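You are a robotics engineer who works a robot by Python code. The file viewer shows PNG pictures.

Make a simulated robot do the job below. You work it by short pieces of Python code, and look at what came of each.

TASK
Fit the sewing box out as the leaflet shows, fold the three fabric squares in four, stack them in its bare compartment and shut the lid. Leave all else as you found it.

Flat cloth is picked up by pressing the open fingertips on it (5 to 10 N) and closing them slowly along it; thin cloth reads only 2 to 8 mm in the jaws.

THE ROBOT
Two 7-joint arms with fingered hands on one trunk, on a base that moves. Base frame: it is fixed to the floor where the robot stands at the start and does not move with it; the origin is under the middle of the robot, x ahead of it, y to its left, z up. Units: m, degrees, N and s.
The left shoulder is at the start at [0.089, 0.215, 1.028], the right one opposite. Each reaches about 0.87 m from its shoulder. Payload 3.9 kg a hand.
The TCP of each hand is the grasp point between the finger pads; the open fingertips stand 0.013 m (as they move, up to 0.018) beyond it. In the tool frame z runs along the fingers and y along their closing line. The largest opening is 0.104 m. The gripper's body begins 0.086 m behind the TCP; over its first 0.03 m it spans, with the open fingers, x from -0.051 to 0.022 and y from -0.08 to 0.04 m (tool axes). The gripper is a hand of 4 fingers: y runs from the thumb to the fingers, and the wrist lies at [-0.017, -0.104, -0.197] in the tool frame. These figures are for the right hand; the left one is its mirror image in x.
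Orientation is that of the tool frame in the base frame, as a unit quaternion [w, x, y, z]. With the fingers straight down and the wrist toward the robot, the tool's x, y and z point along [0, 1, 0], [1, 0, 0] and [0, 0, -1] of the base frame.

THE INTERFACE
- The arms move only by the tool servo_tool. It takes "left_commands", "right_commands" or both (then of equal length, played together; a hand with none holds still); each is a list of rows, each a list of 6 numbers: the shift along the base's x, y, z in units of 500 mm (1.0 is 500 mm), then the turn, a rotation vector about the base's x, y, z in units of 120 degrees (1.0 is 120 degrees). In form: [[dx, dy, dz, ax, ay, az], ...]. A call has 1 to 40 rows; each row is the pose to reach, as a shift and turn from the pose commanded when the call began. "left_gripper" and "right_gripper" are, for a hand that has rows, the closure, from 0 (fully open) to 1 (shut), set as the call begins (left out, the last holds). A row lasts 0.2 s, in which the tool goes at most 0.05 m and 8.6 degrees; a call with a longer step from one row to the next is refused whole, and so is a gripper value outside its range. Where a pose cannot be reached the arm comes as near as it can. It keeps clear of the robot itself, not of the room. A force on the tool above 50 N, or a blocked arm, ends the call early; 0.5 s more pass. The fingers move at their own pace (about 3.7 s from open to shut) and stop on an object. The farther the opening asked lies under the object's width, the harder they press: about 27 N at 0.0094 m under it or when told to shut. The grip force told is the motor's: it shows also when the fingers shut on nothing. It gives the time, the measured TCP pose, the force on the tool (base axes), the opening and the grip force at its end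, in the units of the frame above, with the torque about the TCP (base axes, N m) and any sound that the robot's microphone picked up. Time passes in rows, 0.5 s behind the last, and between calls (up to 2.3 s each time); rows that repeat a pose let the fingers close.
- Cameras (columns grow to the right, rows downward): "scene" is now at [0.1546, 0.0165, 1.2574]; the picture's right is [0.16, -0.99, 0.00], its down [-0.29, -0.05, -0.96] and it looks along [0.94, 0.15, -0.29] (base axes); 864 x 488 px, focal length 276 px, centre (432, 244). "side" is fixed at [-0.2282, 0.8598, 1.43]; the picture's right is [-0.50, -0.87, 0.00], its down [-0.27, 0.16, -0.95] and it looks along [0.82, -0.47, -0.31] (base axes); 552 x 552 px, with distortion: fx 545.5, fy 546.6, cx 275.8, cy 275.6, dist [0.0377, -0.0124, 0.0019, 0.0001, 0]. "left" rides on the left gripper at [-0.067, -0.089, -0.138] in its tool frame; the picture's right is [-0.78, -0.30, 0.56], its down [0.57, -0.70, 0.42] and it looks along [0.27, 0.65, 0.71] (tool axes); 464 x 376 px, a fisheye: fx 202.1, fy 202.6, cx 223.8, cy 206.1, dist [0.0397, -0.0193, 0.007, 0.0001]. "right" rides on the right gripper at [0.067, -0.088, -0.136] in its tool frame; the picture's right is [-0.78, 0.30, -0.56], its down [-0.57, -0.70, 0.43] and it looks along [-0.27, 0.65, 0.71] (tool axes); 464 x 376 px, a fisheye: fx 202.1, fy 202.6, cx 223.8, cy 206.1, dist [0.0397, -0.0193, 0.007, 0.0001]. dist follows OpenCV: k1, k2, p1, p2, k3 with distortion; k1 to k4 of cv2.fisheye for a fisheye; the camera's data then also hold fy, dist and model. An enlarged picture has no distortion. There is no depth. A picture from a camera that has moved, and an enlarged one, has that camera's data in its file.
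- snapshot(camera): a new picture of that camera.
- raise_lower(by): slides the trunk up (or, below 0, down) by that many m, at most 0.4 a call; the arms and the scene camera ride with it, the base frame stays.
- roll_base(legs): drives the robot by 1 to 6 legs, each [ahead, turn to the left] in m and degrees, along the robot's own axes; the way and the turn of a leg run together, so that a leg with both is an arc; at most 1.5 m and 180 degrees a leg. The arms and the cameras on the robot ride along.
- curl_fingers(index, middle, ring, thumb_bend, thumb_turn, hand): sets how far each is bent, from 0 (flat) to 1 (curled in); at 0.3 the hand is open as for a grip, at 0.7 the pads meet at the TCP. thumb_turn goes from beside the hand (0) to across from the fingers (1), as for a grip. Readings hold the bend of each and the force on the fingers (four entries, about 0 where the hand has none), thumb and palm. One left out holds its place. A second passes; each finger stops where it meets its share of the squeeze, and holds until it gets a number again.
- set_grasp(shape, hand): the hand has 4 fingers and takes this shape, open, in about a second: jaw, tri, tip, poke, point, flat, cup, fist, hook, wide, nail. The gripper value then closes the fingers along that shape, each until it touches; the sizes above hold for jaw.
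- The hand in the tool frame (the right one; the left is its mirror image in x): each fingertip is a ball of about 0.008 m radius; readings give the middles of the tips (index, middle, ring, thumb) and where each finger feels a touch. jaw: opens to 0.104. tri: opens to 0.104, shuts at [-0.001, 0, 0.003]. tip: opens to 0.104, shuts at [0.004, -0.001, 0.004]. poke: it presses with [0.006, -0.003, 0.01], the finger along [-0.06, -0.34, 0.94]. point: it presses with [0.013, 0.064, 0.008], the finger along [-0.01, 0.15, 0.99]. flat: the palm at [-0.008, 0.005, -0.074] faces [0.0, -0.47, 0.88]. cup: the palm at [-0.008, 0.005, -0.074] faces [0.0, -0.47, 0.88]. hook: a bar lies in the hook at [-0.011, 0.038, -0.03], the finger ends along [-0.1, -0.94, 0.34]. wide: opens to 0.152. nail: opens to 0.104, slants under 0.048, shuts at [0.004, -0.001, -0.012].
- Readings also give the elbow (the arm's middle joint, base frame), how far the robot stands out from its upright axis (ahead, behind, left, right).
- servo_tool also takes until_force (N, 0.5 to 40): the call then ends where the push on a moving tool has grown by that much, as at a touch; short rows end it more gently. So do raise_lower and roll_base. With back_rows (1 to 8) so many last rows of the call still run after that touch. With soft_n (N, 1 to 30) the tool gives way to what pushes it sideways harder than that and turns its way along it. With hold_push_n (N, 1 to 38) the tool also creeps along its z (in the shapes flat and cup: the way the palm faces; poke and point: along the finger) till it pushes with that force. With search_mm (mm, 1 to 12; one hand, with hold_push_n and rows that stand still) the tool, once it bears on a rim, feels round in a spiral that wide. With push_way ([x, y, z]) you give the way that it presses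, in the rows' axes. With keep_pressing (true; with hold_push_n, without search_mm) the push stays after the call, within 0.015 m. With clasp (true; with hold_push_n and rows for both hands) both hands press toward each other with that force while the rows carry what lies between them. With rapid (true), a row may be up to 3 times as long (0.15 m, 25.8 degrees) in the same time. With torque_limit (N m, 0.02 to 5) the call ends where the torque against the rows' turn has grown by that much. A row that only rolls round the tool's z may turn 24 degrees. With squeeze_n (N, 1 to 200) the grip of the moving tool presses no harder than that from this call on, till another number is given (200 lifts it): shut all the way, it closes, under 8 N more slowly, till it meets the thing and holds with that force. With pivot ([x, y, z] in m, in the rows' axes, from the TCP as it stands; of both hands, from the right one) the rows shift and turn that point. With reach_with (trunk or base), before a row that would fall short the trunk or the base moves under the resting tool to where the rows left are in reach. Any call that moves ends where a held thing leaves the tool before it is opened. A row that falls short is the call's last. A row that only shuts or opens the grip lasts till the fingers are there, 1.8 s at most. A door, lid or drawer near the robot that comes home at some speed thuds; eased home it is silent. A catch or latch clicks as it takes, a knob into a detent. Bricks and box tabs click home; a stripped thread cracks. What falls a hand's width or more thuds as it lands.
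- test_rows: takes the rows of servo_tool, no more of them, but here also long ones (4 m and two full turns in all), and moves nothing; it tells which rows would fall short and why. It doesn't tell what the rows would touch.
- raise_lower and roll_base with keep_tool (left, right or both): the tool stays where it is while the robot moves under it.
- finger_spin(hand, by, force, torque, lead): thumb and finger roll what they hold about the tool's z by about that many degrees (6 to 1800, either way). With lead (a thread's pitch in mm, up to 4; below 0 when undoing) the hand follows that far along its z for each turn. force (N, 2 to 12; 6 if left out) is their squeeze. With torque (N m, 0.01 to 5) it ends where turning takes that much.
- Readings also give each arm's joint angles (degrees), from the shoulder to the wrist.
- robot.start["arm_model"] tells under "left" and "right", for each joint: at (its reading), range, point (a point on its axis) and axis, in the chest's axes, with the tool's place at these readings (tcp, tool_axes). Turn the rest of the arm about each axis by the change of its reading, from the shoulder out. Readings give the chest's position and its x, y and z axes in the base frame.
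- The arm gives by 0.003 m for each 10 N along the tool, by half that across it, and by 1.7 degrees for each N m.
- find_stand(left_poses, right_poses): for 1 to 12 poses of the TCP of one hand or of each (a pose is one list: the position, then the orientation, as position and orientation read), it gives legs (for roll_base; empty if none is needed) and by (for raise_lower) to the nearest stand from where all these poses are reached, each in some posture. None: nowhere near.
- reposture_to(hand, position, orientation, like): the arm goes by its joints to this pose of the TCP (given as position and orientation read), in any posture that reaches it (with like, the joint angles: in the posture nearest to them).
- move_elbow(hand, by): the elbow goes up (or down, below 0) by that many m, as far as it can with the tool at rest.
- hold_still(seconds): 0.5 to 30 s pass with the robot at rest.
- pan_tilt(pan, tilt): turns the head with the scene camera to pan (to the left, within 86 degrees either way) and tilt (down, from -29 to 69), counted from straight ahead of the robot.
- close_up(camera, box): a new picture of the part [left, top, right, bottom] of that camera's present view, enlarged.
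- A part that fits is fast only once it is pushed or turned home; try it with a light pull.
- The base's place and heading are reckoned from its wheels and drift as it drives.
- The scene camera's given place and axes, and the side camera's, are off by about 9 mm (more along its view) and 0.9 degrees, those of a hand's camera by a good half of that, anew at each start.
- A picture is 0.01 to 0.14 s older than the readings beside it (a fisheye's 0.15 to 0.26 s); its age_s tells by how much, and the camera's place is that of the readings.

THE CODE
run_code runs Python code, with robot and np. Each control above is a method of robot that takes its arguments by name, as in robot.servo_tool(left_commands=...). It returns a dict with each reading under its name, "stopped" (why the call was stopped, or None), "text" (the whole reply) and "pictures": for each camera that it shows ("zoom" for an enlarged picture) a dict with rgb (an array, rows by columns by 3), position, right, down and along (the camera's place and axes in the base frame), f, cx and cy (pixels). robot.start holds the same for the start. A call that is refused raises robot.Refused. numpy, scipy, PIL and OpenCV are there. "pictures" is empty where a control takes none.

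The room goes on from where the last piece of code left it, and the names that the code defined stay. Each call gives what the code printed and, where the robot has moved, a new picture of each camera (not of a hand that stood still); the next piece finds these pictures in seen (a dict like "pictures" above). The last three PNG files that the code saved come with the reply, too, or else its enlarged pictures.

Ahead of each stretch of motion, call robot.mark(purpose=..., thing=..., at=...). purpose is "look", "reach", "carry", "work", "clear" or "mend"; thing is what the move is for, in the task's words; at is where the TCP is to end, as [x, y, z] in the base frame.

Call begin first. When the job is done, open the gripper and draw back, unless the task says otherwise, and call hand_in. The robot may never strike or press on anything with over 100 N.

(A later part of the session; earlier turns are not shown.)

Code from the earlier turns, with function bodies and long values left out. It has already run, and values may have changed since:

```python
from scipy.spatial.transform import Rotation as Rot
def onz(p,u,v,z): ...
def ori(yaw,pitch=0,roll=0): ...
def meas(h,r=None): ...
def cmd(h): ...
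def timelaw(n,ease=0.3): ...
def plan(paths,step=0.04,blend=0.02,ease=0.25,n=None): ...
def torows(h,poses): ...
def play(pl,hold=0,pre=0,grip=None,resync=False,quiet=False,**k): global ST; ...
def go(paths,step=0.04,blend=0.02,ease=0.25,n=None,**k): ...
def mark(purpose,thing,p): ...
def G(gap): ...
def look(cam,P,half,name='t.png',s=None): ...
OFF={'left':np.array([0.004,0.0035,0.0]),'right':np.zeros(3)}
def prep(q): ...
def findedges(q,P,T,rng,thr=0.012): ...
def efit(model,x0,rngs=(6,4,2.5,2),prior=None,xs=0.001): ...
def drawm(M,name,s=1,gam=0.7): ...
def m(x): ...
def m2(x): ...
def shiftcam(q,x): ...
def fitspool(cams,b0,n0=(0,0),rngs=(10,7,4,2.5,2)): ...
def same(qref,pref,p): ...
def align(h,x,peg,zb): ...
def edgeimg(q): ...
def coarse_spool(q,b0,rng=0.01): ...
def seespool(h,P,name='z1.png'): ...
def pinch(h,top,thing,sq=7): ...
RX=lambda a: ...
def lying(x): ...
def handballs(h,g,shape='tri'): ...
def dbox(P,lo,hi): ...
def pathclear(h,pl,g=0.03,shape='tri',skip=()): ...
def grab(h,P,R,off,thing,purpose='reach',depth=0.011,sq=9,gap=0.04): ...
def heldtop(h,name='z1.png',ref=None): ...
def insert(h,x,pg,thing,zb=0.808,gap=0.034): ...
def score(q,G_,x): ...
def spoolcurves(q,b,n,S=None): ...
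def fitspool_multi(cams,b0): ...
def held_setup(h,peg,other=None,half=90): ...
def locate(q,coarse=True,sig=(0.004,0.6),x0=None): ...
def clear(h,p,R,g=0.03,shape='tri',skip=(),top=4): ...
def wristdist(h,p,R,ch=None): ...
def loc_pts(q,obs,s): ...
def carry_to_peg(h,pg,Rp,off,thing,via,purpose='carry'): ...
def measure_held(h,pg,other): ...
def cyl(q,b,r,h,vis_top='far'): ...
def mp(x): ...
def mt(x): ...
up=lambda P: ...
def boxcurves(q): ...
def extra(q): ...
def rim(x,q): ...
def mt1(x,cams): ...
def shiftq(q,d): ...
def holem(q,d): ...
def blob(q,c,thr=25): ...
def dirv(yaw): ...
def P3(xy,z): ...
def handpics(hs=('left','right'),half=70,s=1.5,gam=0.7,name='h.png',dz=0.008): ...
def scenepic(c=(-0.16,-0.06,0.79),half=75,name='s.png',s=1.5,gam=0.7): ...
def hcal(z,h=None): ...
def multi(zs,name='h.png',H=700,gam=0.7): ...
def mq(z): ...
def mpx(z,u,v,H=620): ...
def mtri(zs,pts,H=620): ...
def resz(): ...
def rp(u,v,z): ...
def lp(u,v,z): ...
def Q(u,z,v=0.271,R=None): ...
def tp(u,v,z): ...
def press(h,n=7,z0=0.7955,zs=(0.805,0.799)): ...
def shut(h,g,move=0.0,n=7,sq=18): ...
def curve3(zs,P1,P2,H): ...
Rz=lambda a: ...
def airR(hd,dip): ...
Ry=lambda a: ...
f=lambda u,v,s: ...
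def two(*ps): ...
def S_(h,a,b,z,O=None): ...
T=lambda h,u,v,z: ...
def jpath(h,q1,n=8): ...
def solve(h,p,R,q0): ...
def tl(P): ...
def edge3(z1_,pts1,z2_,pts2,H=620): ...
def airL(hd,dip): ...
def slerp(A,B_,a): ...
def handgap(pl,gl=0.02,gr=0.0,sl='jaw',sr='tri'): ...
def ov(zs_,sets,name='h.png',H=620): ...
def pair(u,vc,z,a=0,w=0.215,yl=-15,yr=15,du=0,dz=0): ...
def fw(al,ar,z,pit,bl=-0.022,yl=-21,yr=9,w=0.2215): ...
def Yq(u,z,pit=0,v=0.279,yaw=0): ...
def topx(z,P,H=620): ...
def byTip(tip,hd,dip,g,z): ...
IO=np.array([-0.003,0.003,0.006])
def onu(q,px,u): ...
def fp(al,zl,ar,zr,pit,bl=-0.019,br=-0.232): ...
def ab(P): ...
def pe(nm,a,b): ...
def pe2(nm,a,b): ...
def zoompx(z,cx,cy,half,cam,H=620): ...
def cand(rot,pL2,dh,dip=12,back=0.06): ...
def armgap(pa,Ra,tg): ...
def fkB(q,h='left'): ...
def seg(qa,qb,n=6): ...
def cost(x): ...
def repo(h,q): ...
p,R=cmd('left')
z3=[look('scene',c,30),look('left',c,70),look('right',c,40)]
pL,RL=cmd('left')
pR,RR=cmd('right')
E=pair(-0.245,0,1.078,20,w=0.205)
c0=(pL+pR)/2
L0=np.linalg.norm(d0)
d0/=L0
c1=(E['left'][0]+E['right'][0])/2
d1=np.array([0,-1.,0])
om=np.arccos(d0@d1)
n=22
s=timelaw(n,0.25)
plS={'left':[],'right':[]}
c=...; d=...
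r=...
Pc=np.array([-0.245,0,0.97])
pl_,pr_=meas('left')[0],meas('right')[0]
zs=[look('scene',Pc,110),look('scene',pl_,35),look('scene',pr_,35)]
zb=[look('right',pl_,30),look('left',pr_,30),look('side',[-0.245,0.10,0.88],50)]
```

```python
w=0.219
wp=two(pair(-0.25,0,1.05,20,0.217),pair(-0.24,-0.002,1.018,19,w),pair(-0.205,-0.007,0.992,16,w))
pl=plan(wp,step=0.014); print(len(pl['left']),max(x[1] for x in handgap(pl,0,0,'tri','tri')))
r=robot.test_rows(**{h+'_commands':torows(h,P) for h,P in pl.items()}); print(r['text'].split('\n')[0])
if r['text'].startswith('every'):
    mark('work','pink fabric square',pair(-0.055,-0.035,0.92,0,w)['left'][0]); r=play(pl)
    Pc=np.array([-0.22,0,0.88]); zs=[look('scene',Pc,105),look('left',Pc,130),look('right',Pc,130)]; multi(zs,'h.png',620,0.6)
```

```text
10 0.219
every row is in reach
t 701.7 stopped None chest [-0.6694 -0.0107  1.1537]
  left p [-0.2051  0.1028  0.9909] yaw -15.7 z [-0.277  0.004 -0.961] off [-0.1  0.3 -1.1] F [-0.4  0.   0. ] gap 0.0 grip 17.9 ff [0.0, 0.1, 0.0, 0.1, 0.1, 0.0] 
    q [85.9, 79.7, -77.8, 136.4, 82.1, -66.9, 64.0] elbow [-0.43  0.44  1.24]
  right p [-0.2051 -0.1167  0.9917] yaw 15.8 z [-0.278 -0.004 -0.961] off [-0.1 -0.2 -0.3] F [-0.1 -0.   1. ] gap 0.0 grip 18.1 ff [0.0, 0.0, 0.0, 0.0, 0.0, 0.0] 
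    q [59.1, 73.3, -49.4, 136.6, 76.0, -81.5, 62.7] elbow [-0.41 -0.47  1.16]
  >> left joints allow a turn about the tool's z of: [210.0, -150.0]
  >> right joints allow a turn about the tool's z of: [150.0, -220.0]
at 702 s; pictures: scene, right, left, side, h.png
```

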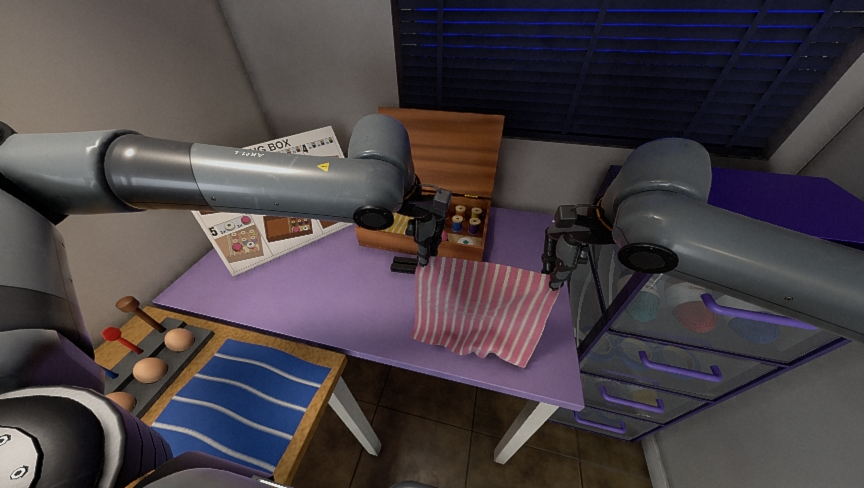

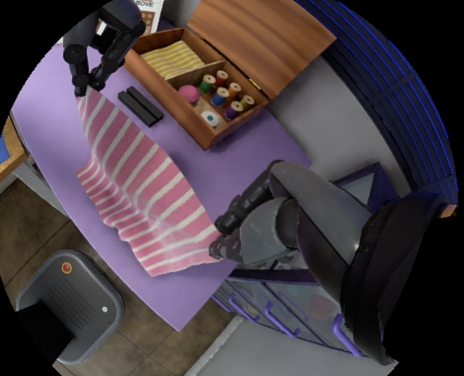

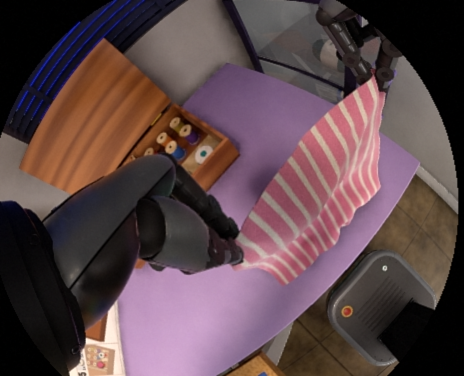

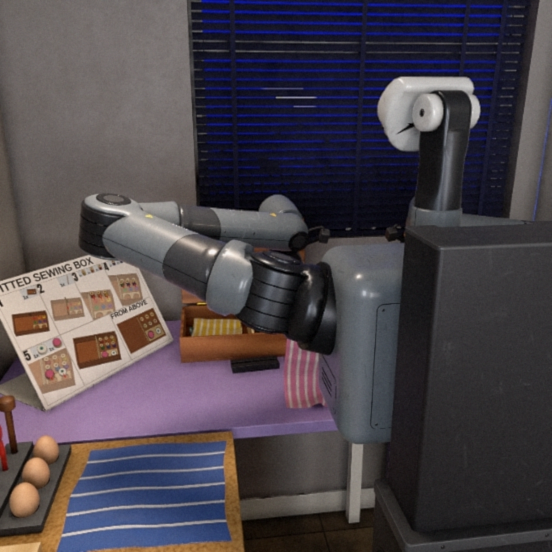

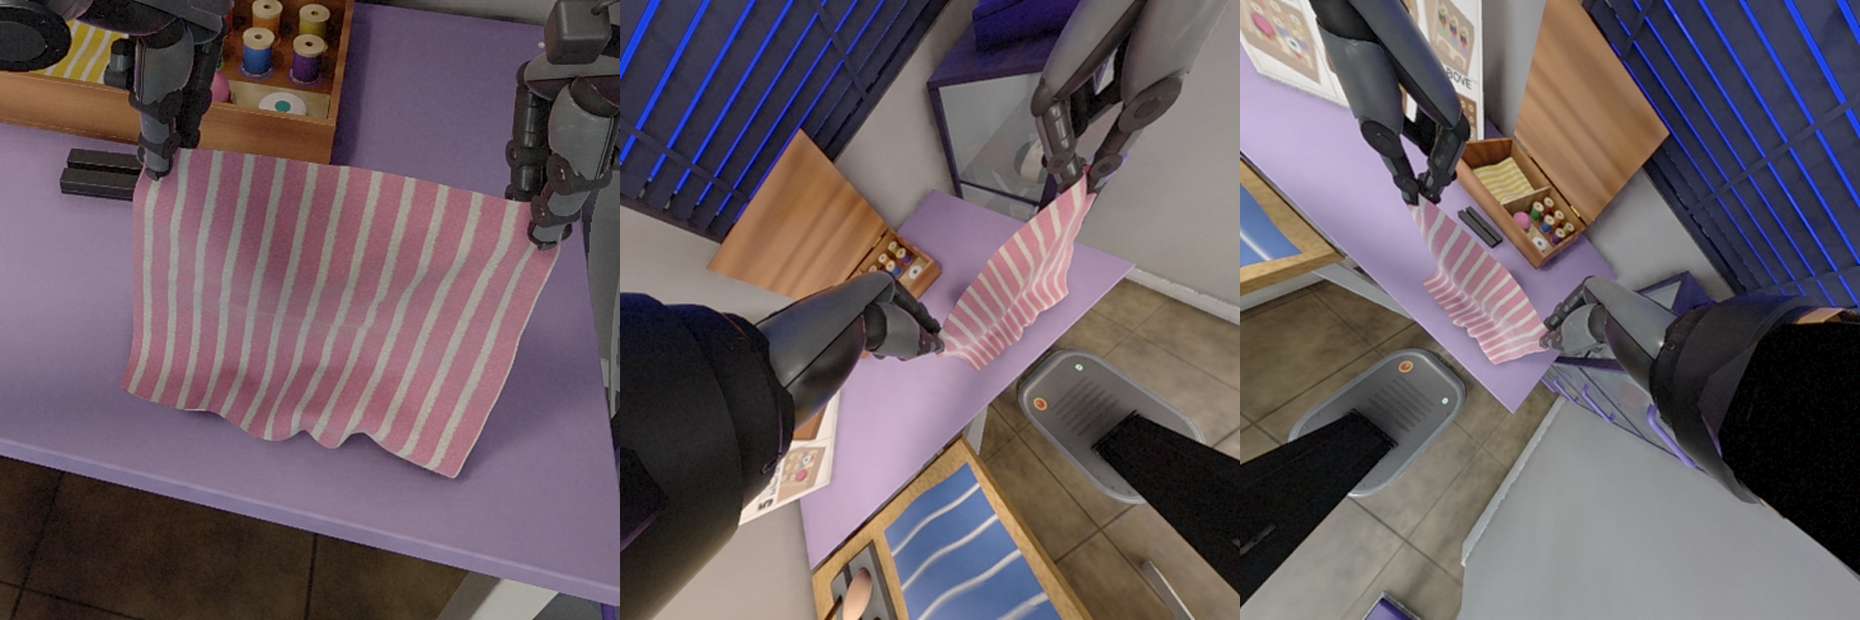

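```python
w=0.221
wp=two(pair(-0.165,-0.013,0.974,11,w),pair(-0.10,-0.028,0.952,4,w),pair(-0.052,-0.035,0.924,0,w))
pl=plan(wp,step=0.018); print(len(pl['left']),max(x[1] for x in handgap(pl,0,0,'tri','tri')))
r=robot.test_rows(**{h+'_commands':torows(h,P) for h,P in pl.items()}); print(r['text'].split('\n')[0])
if r['text'].startswith('every'):
    r=play(pl,hold=1)
    Pc=np.array([-0.16,-0.02,0.82]); zs=[look('scene',Pc,85),look('left',Pc,150),look('right',Pc,150)]; multi(zs,'h.png',620,0.6)
```

```text
12 0.221
every row is in reach
t 705.1 stopped None chest [-0.6693 -0.0108  1.1531]
  left p [-0.0517  0.0751  0.9232] yaw -15.3 z [-0.001  0.001 -1.   ] off [ 0.3 -0.4 -0.8] F [-0.4 -0.1  0.1] gap 0.0 grip 18.0 ff [0.1, 0.1, 0.0, 0.1, 0.0, 0.1] 
    q [78.5, 60.3, -85.0, 111.3, 53.0, -54.4, 66.1] elbow [-0.36  0.39  1.18]
  right p [-0.0519 -0.1459  0.924 ] yaw 15.1 z [ 0.003  0.001 -1.   ] off [ 0.1 -0.4  0. ] F [-0.3  0.3  0.6] gap 0.0 grip 17.8 ff [0.0, 0.0, 0.1, 0.0, 0.0, 0.1] 
    q [54.7, 64.2, -59.2, 114.3, 49.8, -62.5, 53.1] elbow [-0.39 -0.45  1.11]
  >> left joints allow a turn about the tool's z of: [140.0, -150.0]
  >> right joints allow a turn about the tool's z of: [130.0, -200.0]
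at 705 s; pictures: scene, right, left, side, h.png
```

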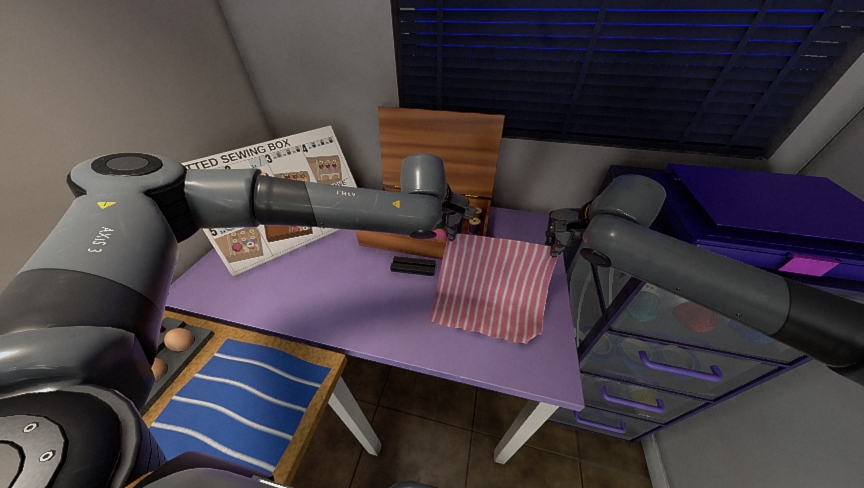

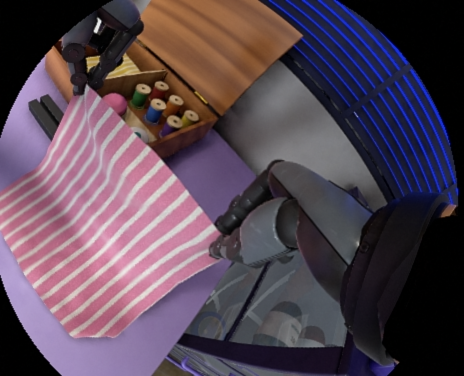

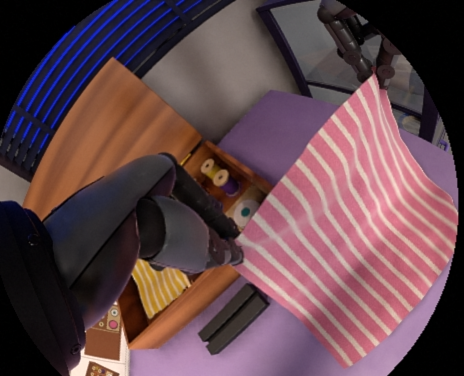

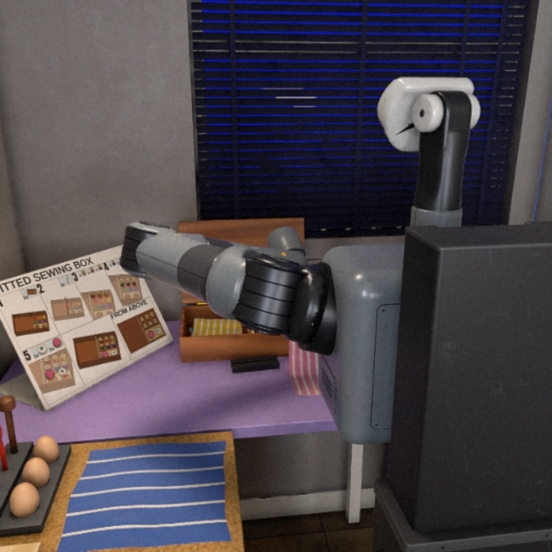

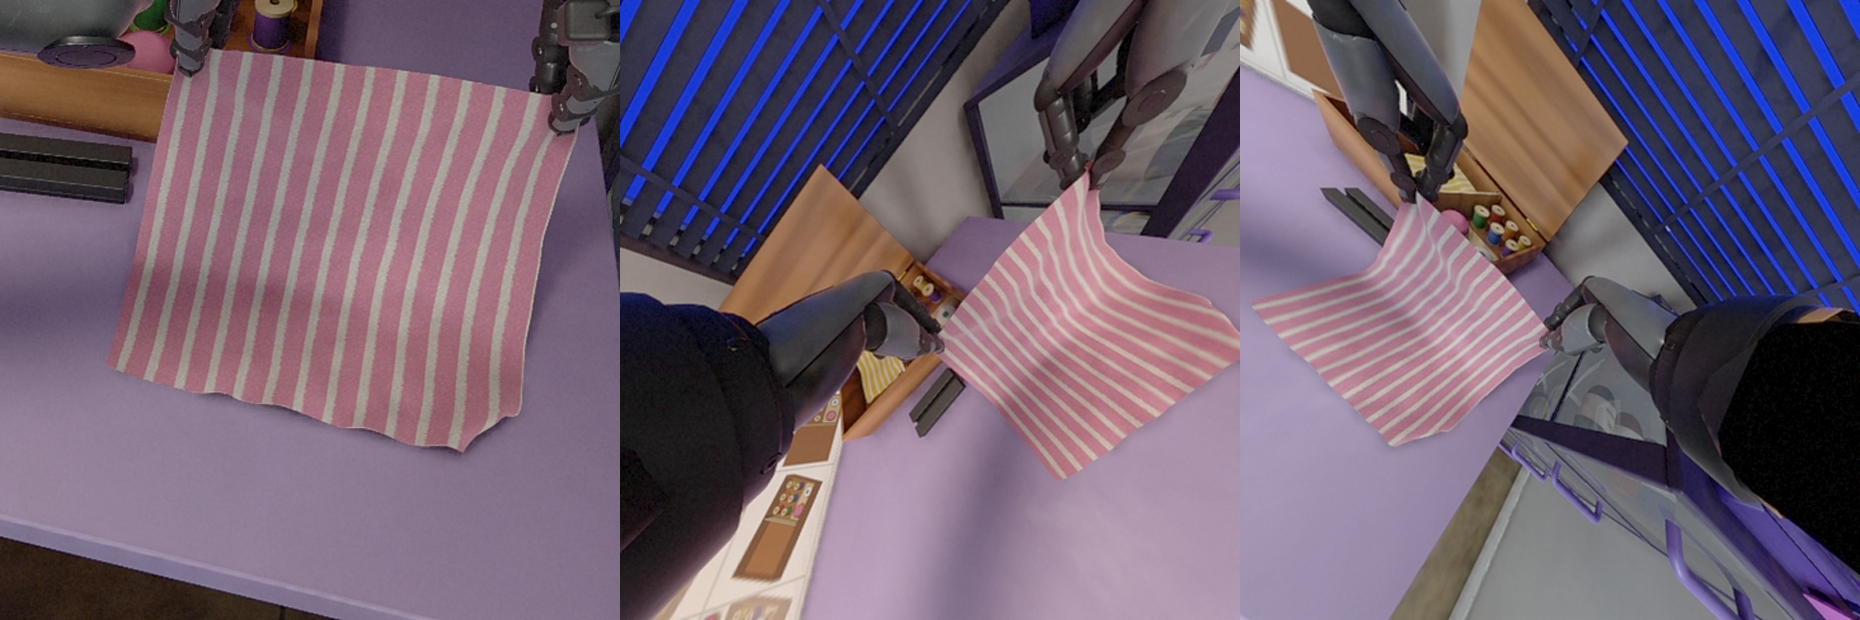

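```python
Pc=np.array([-0.195,-0.125,0.785])
z3=[look('scene',Pc,22),look('right',Pc,35),look('left',Pc,25)]; multi(z3,'h.png',620,0.5)
q=mq(zs[0])
for nm,a in [('BL',(107,364)),('ear1',(462,452)),('ear2',(519,414))]: print(nm,onz(q,*mpx(zs[0],*a),0.782).round(4))
```

```text
BL [-0.2041  0.1015  0.782 ]
ear1 [-0.2131 -0.1205  0.782 ]
ear2 [-0.1797 -0.1548  0.782 ]
at 705 s; pictures: h.png
```

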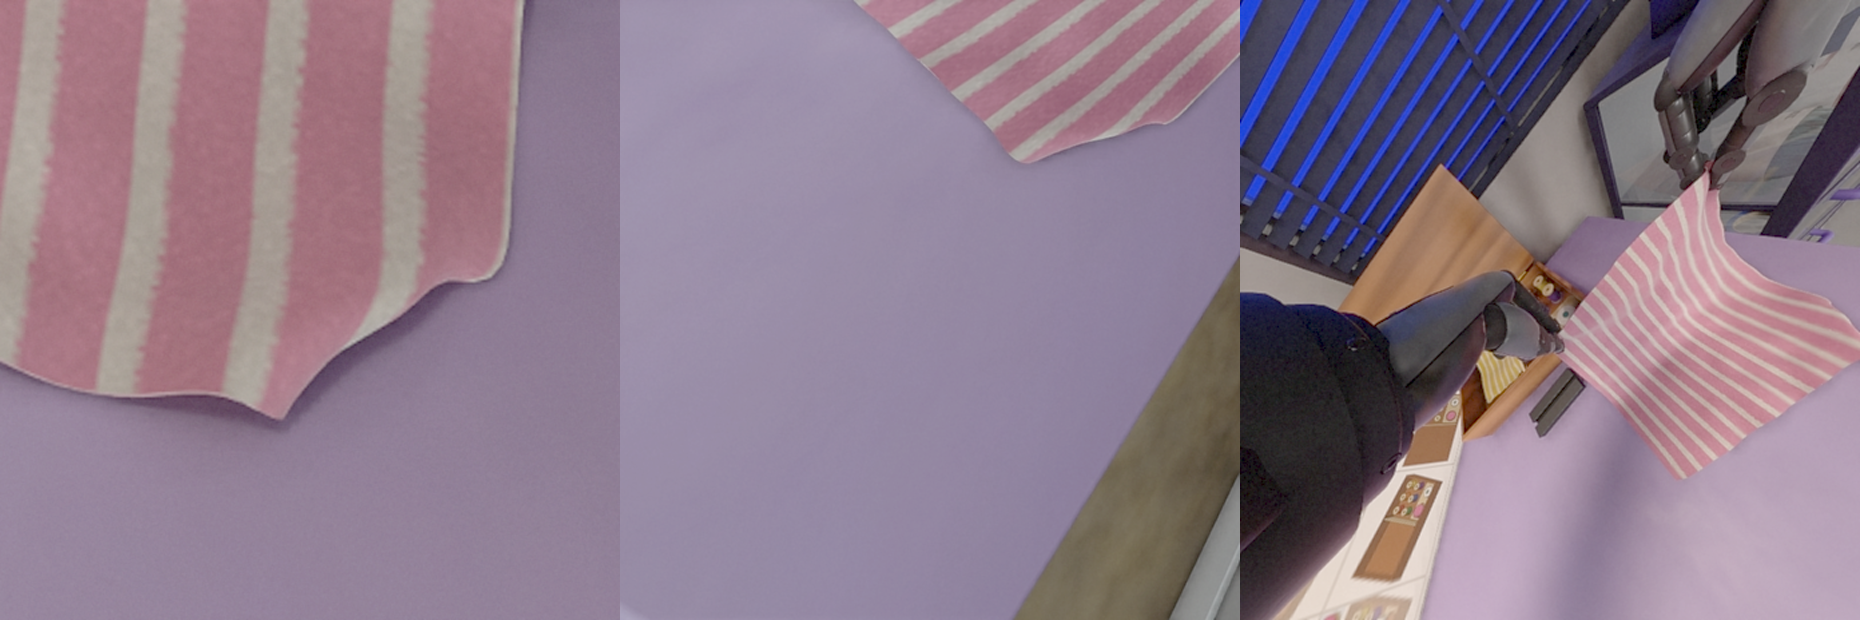

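```python
wp=two(pair(-0.022,-0.012,0.928,0,w))
pl=plan(wp,step=0.012); print([clear(h,*pl[h][-1],0,top=1) for h in pl])
mark('mend','pink fabric square',wp['left'][-1][0]); r=play(pl,hold=1)
Pc=np.array([-0.13,0,0.82]); zs=[look('scene',Pc,85),look('left',Pc,150),look('right',Pc,150)]; multi(zs,'h.png',620,0.6)
```

```text
[{'front': (69, 16)}, {'front': (127, 13)}]
t 706.5 stopped None chest [-0.6692 -0.0109  1.1541]
  left p [-0.0219  0.0989  0.9274] yaw -15.3 z [-0.001  0.001 -1.   ] off [ 0.1  0.4 -0.6] F [-0.3 -0.2 -0.1] gap 0.0 grip 18.3 ff [0.0, 0.0, 0.1, 0.0, 0.1, 0.0] 
    q [79.3, 60.3, -85.2, 105.4, 57.5, -51.2, 60.0] elbow [-0.36  0.39  1.18]
  right p [-0.0222 -0.1229  0.9276] yaw 15.1 z [ 0.003  0.001 -1.   ] off [-0.2 -0.4 -0.4] F [-0.3  0.3  0.5] gap 0.0 grip 18.3 ff [0.0, 0.0, 0.0, 0.0, 0.0, 0.0] 
    q [58.7, 57.4, -60.5, 106.4, 50.2, -63.6, 51.4] elbow [-0.36 -0.42  1.11]
  >> left joints allow a turn about the tool's z of: [110.0, -140.0]
  >> right joints allow a turn about the tool's z of: [140.0, -120.0]
at 707 s; pictures: scene, right, left, side, h.png
```

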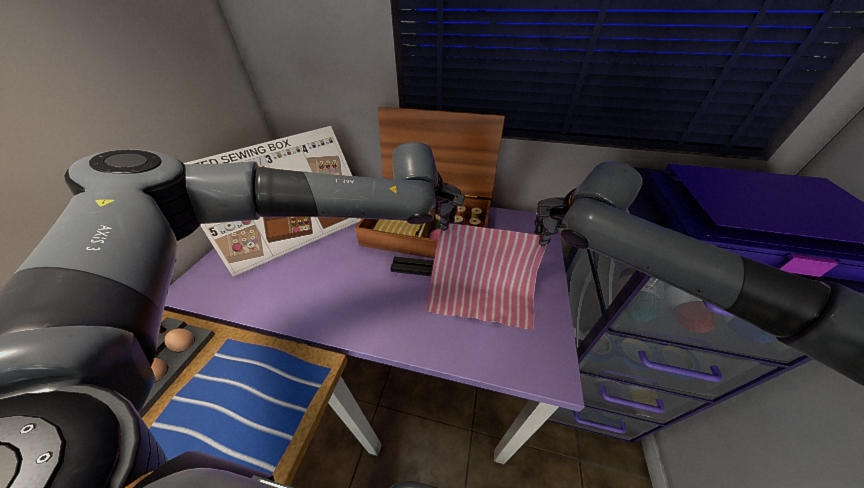

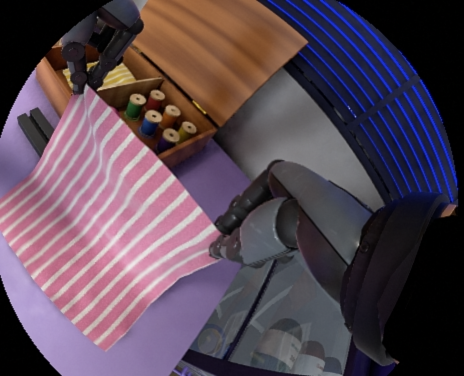

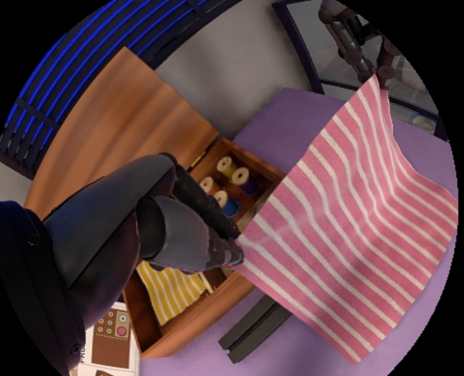

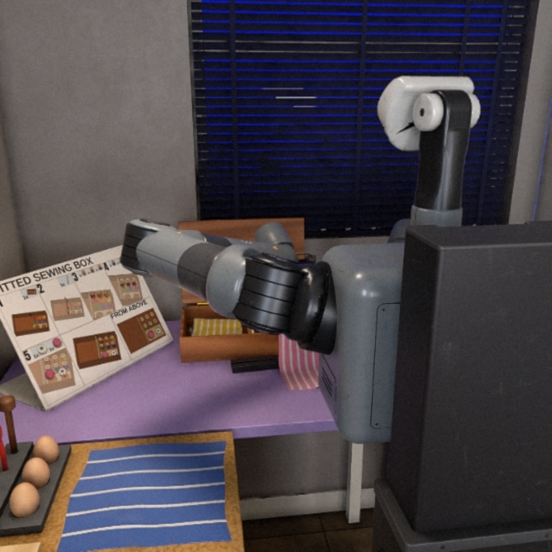

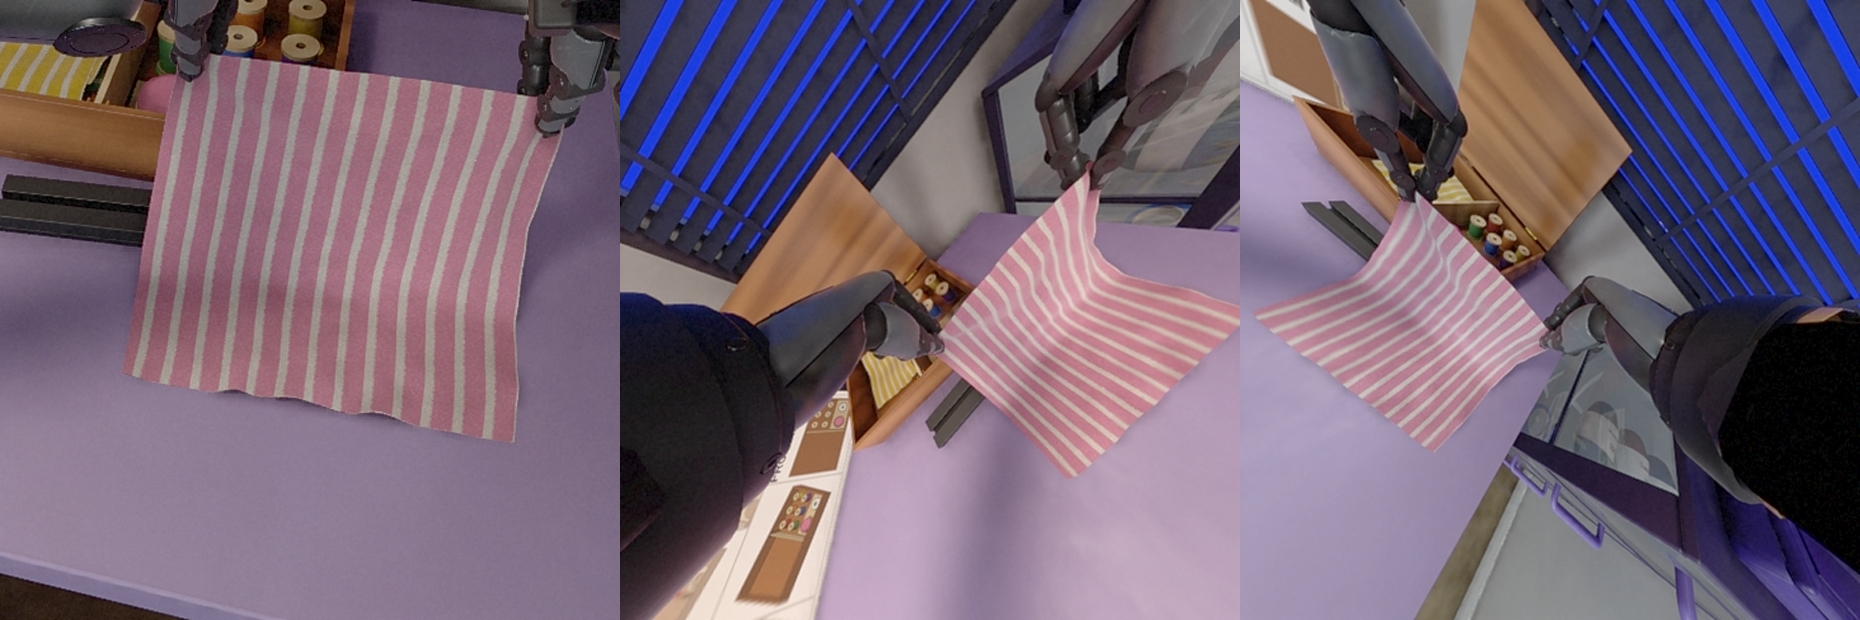

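```python
q=mq(zs[0]); BLy=onz(q,*mpx(zs[0],125,373),0.78); BRy=onz(q,*mpx(zs[0],515,442),0.78); print(BLy,BRy,np.linalg.norm(BLy-BRy))
print(mtri(zs,[(125,373),(1072,478),(1256,314)]),mtri(zs,[(515,442),None,(1434,452)]))
ev=(BLy-BRy)/np.linalg.norm(BLy-BRy); eu=np.array([ev[1],-ev[0],0]); ya=np.degrees(np.arctan2(eu[1],eu[0])); print(ya)
print([ab(meas(h)[0]+OFF[h]) for h in('left','right')])
```

```text
[-0.1789  0.1136  0.78  ] [-0.1716 -0.1377  0.78  ] 0.25138726369772096
(array([-0.1804,  0.1104,  0.7852]), array([2.8, 4.4, 3.1])) (array([-0.1714, -0.1357,  0.7796]), array([2., 2.]))
1.6498958341747814
[(np.float64(0.1596), np.float64(-0.0153), np.float64(0.9249)), (np.float64(0.1517), np.float64(-0.2447), np.float64(0.9271))]
at 707 s; pictures: none, as the robot has not moved
```

```python
BLy=np.array([-0.179,0.1125,0.78]); BRy=np.array([-0.1715,-0.137,0.78]); ev=(BLy-BRy)/np.linalg.norm(BLy-BRy); eu=np.array([ev[1],-ev[0],0])
def fp(al,zl,ar,zr,pit,bl=-0.012,br=-0.2395): return {'left':(S_('left',al,bl,zl),ori(-13,pit)),'right':(S_('right',ar,br,zr),ori(16,pit))}
wp=two(fp(0.157,0.896,0.153,0.896,4,-0.0135,-0.242),fp(0.108,0.873,0.106,0.873,14),fp(0.063,0.846,0.062,0.846,25),fp(0.043,0.827,0.043,0.827,32))
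pl=plan(wp,step=0.016); hg=handgap(pl,0,0,'tri','tri'); print(len(pl['left']),max(x[1] for x in hg),min(hg),min(list(clear('left',*x,0,top=1).values())[0] for x in pl['left']))
r=robot.test_rows(**{h+'_commands':torows(h,P) for h,P in pl.items()}); print(r['text'].split('\n')[0])
if r['text'].startswith('every'):
    mark('work','pink fabric square',wp['left'][-1][0]); r=play(pl,hold=1)
    Pc=np.array([-0.13,-0.01,0.80]); zs=[look('scene',Pc,80),look('left',Pc,130),look('right',Pc,130)]; multi(zs,'h.png',620,0.6)
```

```text
16 0.221 (0.082, 0.221) (33, 0)
every row is in reach
t 710.5 stopped None chest [-0.6695 -0.0107  1.1523]
  left p [-0.1386  0.098   0.8267] yaw -13.2 z [ 0.511 -0.119 -0.851] off [ 0.1  0.2 -0.3] F [-0.4 -0.6  0.3] gap 0.0 grip 18.3 ff [0.0, 0.1, 0.1, 0.0, 0.0, 0.1] 
    q [40.3, 66.1, -84.9, 119.4, -33.1, -52.5, 109.8] elbow [-0.45  0.45  1.06]
  right p [-0.1311 -0.1222  0.827 ] yaw 16.5 z [ 0.513  0.142 -0.846] off [-0.3 -0.3  0. ] F [-0.8  1.5  0.3] gap 0.0 grip 17.2 ff [0.0, 0.1, 0.0, 0.1, 0.0, 0.0] 
    q [13.3, 58.9, -55.7, 118.3, -33.0, -40.9, 89.3] elbow [-0.52 -0.46  0.99]
  >> left joints allow a turn about the tool's z of: [340.0, -120.0]
  >> right joints allow a turn about the tool's z of: [120.0, -340.0]
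at 711 s; pictures: scene, right, left, side, h.png
```

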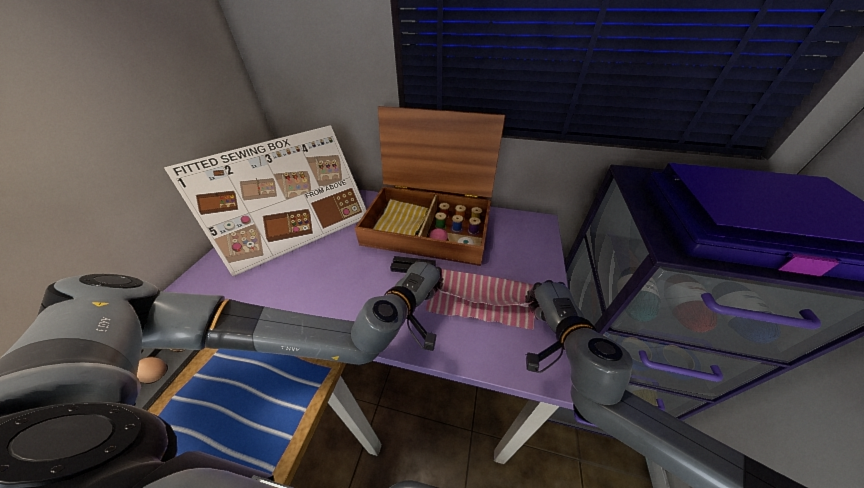

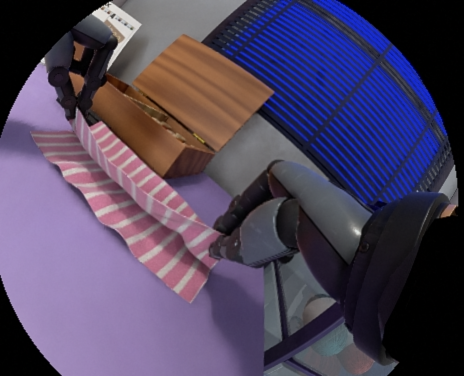

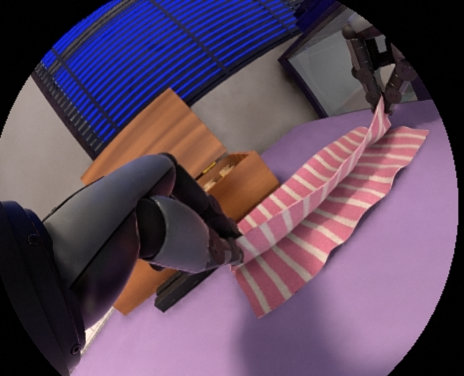

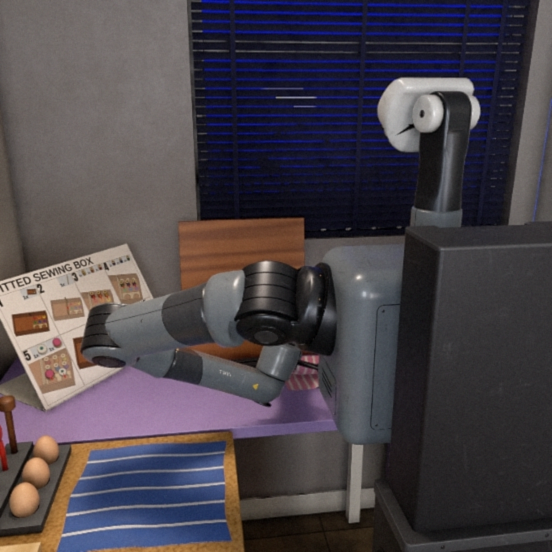

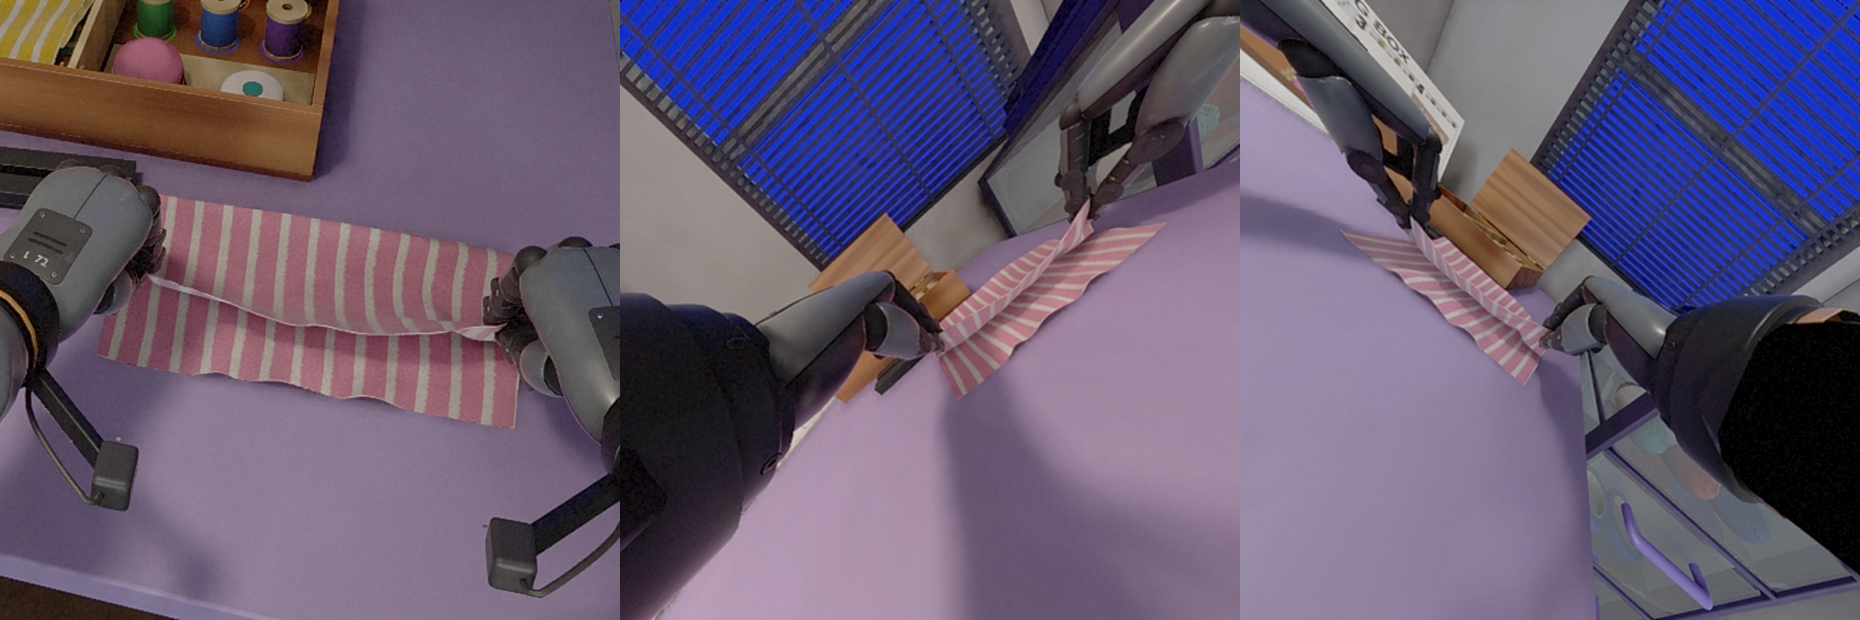

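```python
q=mq(zs[0])
for nm,a,z in [('BL',(99,355),0.78),('BR',(515,429),0.78),('crL',(165,197),0.792),('crM',(345,223),0.792),('crR',(513,255),0.792)]: print(nm,ab(onz(q,*mpx(zs[0],*a),z)))
fin=fp(0.026,0.807,0.026,0.808,36,-0.0115,-0.240)
mark('work','pink fabric square',fin['left'][0])
r=go(two(fin),step=0.008,quiet=True); print(r['stopped'],[np.round(r[h+'_ft_force'],1) for h in('left','right')])
offs=[(0,0,36),(0,0,36),(0.001,0.001,36),(0.003,0.003,35),(0.007,0.008,34),(0.012,0.015,32),(0.017,0.024,29),(0.021,0.034,25),(0.023,0.044,22),(0.024,0.052,20)]
plr={h:[(fin[h][0]-b*eu+[0,0,z],ori(y,pt)) for b,z,pt in offs] for h,y in(('left',-13),('right',16))}
mark('clear','pink fabric square',plr['left'][-1][0])
r=play(plr,grip={'left':G(0.026),'right':G(0.026)})
Pc=np.array([-0.13,-0.01,0.79]); zs=[look('scene',Pc,80),look('left',Pc,110),look('right',Pc,110)]; multi(zs,'h.png',620,0.6)
```

```text
BL (np.float64(-0.0), np.float64(0.0019), np.float64(0.78))
BR (np.float64(-0.0007), np.float64(-0.25), np.float64(0.78))
crL (np.float64(0.1272), np.float64(-0.0172), np.float64(0.792))
crM (np.float64(0.1281), np.float64(-0.142), np.float64(0.792))
crR (np.float64(0.1223), np.float64(-0.2527), np.float64(0.792))
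None [array([-0.5, -0.6,  0.2]), array([-0.4,  1.6,  0.2])]
t 715.1 stopped None chest [-0.6696 -0.011   1.1535]
  left p [-0.1795  0.0973  0.8591] yaw -12.9 z [ 0.335 -0.081 -0.939] off [0.2 0.2 0.1] F [-0.4 -0.6  0.1] gap 0.0268 grip 0.0 ff [0.0, 0.0, 0.0, 0.0, 0.0, 0.1] 
    q [45.7, 72.5, -85.0, 134.3, -10.7, -57.7, 96.9] elbow [-0.46  0.46  1.1 ]
  right p [-0.1724 -0.1239  0.86  ] yaw 16.4 z [ 0.334  0.094 -0.938] off [-0.6 -0.2 -0. ] F [-0.6  0.9  0.4] gap 0.0257 grip 0.1 ff [0.1, 0.0, 0.1, 0.0, 0.0, 0.0] 
    q [18.5, 67.2, -57.0, 134.0, -7.9, -53.4, 76.5] elbow [-0.5  -0.48  1.03]
  >> left joints allow a turn about the tool's z of: [250.0, -70.0]
  >> right joints allow a turn about the tool's z of: [100.0, -60.0]
at 715 s; pictures: scene, right, left, side, h.png
```

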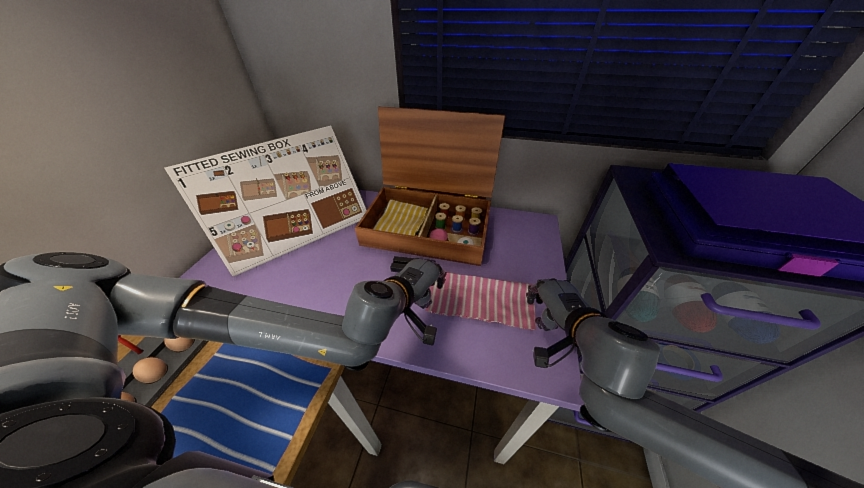

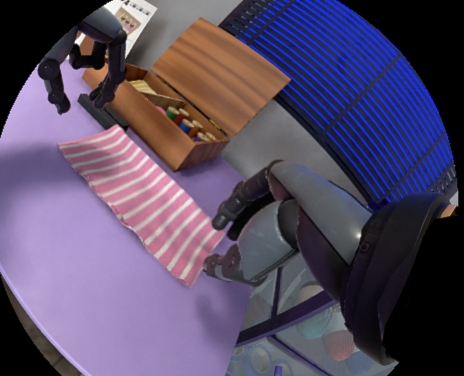

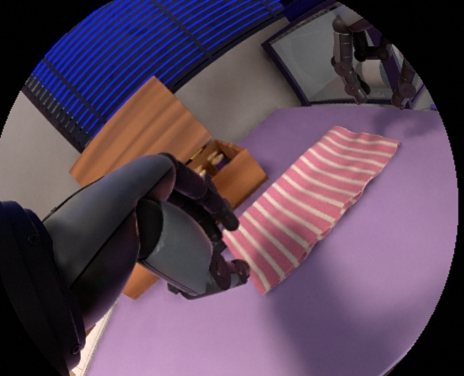

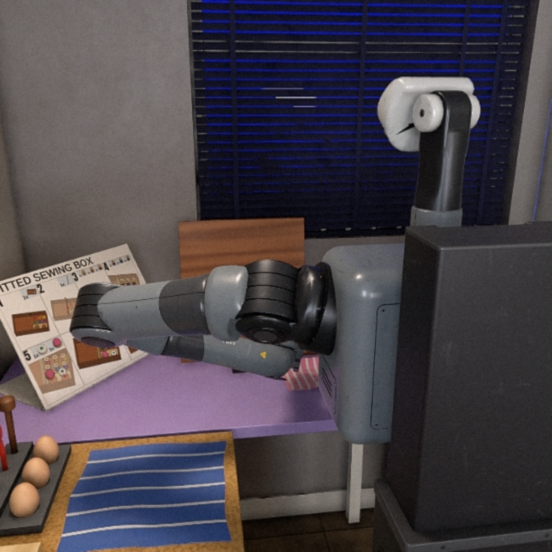

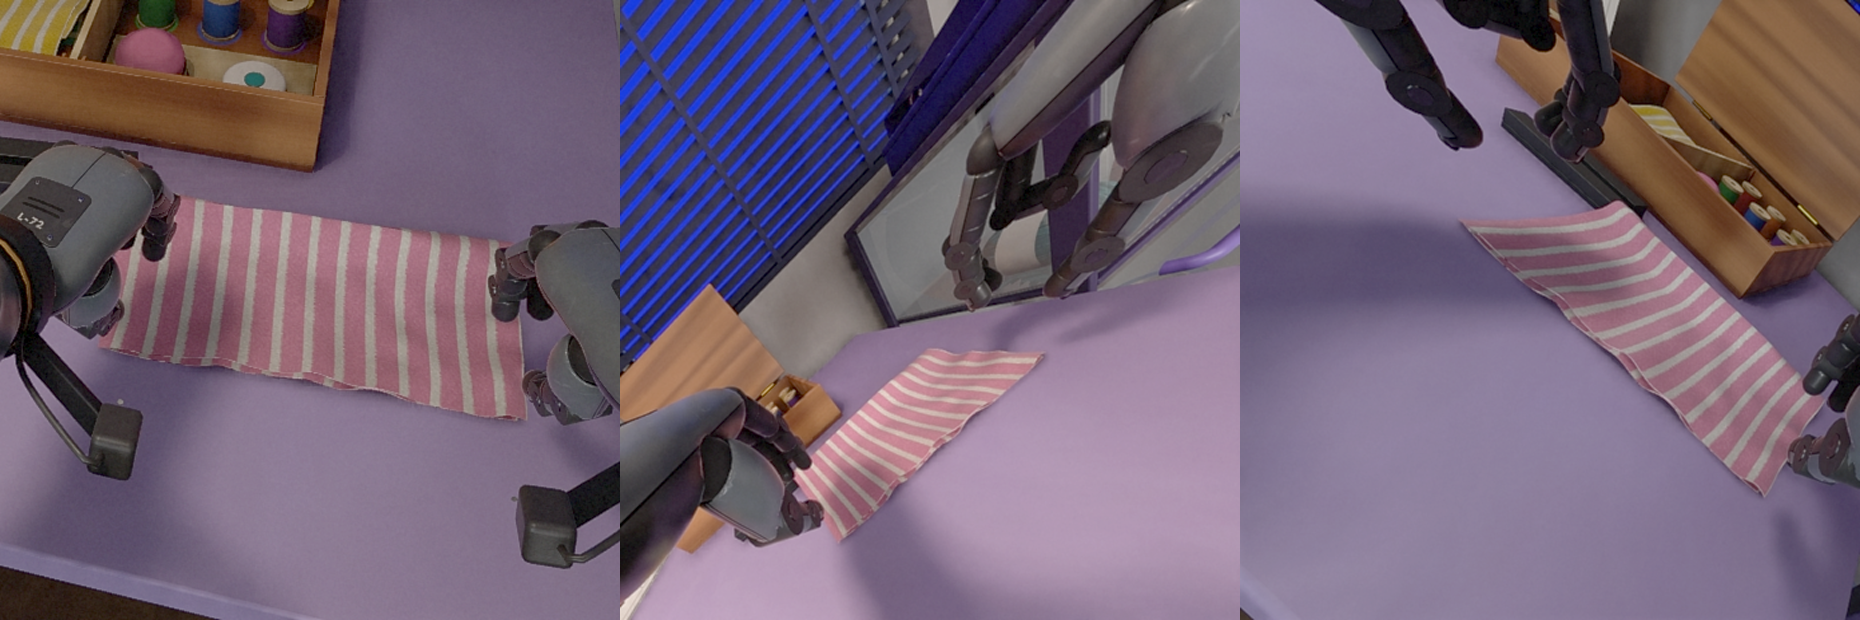

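```python
q=mq(zs[0])
for nm,a,z in [('TL',(100,347),0.782),('TR',(527,419),0.782),('crL',(180,199),0.789),('crM',(345,221),0.789),('crR',(500,241),0.789)]: print(nm,ab(onz(q,*mpx(zs[0],*a),z)))
yawS=np.degrees(np.arctan2(-ev[1],-ev[0])); g2=0.064
pM=S_('left',0.059,-0.126,0.83); print(yawS,pM)
wp={'left':[(np.array([-0.15,0.045,0.872]),ori(-55,8)),(pM+[0,0,0.022],ori(yawS+6,1)),(pM,ori(yawS))],'right':[(np.array([-0.18,-0.18,0.875]),ori(20,14)),(np.array([-0.175,-0.20,0.885]),ori(26,10))]}
pl=plan(wp,step=0.03); hg=handgap(pl,g2,0.026,'jaw','tri'); print(len(pl['left']),min(hg),min(list(clear('left',*x,0.08,'jaw',top=1).values())[0] for x in pl['left']),clear('right',*pl['right'][-1],0.026,top=2))
r=robot.test_rows(**{h+'_commands':torows(h,P) for h,P in pl.items()}); print(r['text'].split('\n')[0])
if r['text'].startswith('every'):
    mark('reach','pink fabric square',P3(pM,0.7955)); ST=robot.set_grasp(shape='jaw',hand='left'); r=play(pl,grip={'left':G(g2)})
    Pc=np.array([-0.115,-0.012,0.79]); zs=[look('scene',Pc,80),look('left',Pc,150),look('right',Pc,110)]; multi(zs,'h.png',620,0.6)
```

```text
TL (np.float64(-0.0025), np.float64(0.0021), np.float64(0.782))
TR (np.float64(-0.0004), np.float64(-0.2554), np.float64(0.782))
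crL (np.float64(0.1211), np.float64(-0.0274), np.float64(0.789))
crM (np.float64(0.1238), np.float64(-0.1413), np.float64(0.789))
crR (np.float64(0.1269), np.float64(-0.244), np.float64(0.789))
-88.2782004658922 [-0.1192 -0.0157  0.83  ]
19 (0.085, 0.193) (39, 0) {'drawers': (86, 6), 'table': (91, 0)}
every row is in reach
t 720.2 stopped None chest [-0.6693 -0.0111  1.1534]
  left p [-0.1195 -0.0159  0.829 ] yaw -88.3 z [-0.002 -0.    -1.   ] off [-0.2 -0.2 -1. ] F [-0.3 -0.  -0.2] gap 0.0634 grip 0.1 ff [0.0, 0.0, 0.1, 0.0, 0.0, 0.0] 
    q [112.5, 29.1, -146.7, 90.8, 41.6, 29.5, 56.2] elbow [-0.31  0.23  1.28]
  right p [-0.175  -0.2003  0.8847] yaw 25.7 z [ 0.157  0.074 -0.985] off [-0.  -0.3 -0.3] F [-0.6  0.4  0.4] gap 0.0257 grip 0.0 ff [0.0, 0.0, 0.1, 0.0, 0.0, 0.0] 
    q [25.5, 92.4, -54.1, 137.9, 24.7, -33.9, 62.9] elbow [-0.52 -0.52  1.16]
  >> left joints allow a turn about the tool's z of: [90.0, -190.0]
  >> right joints allow a turn about the tool's z of: [110.0, -20.0]
at 720 s; pictures: scene, right, left, side, h.png
```

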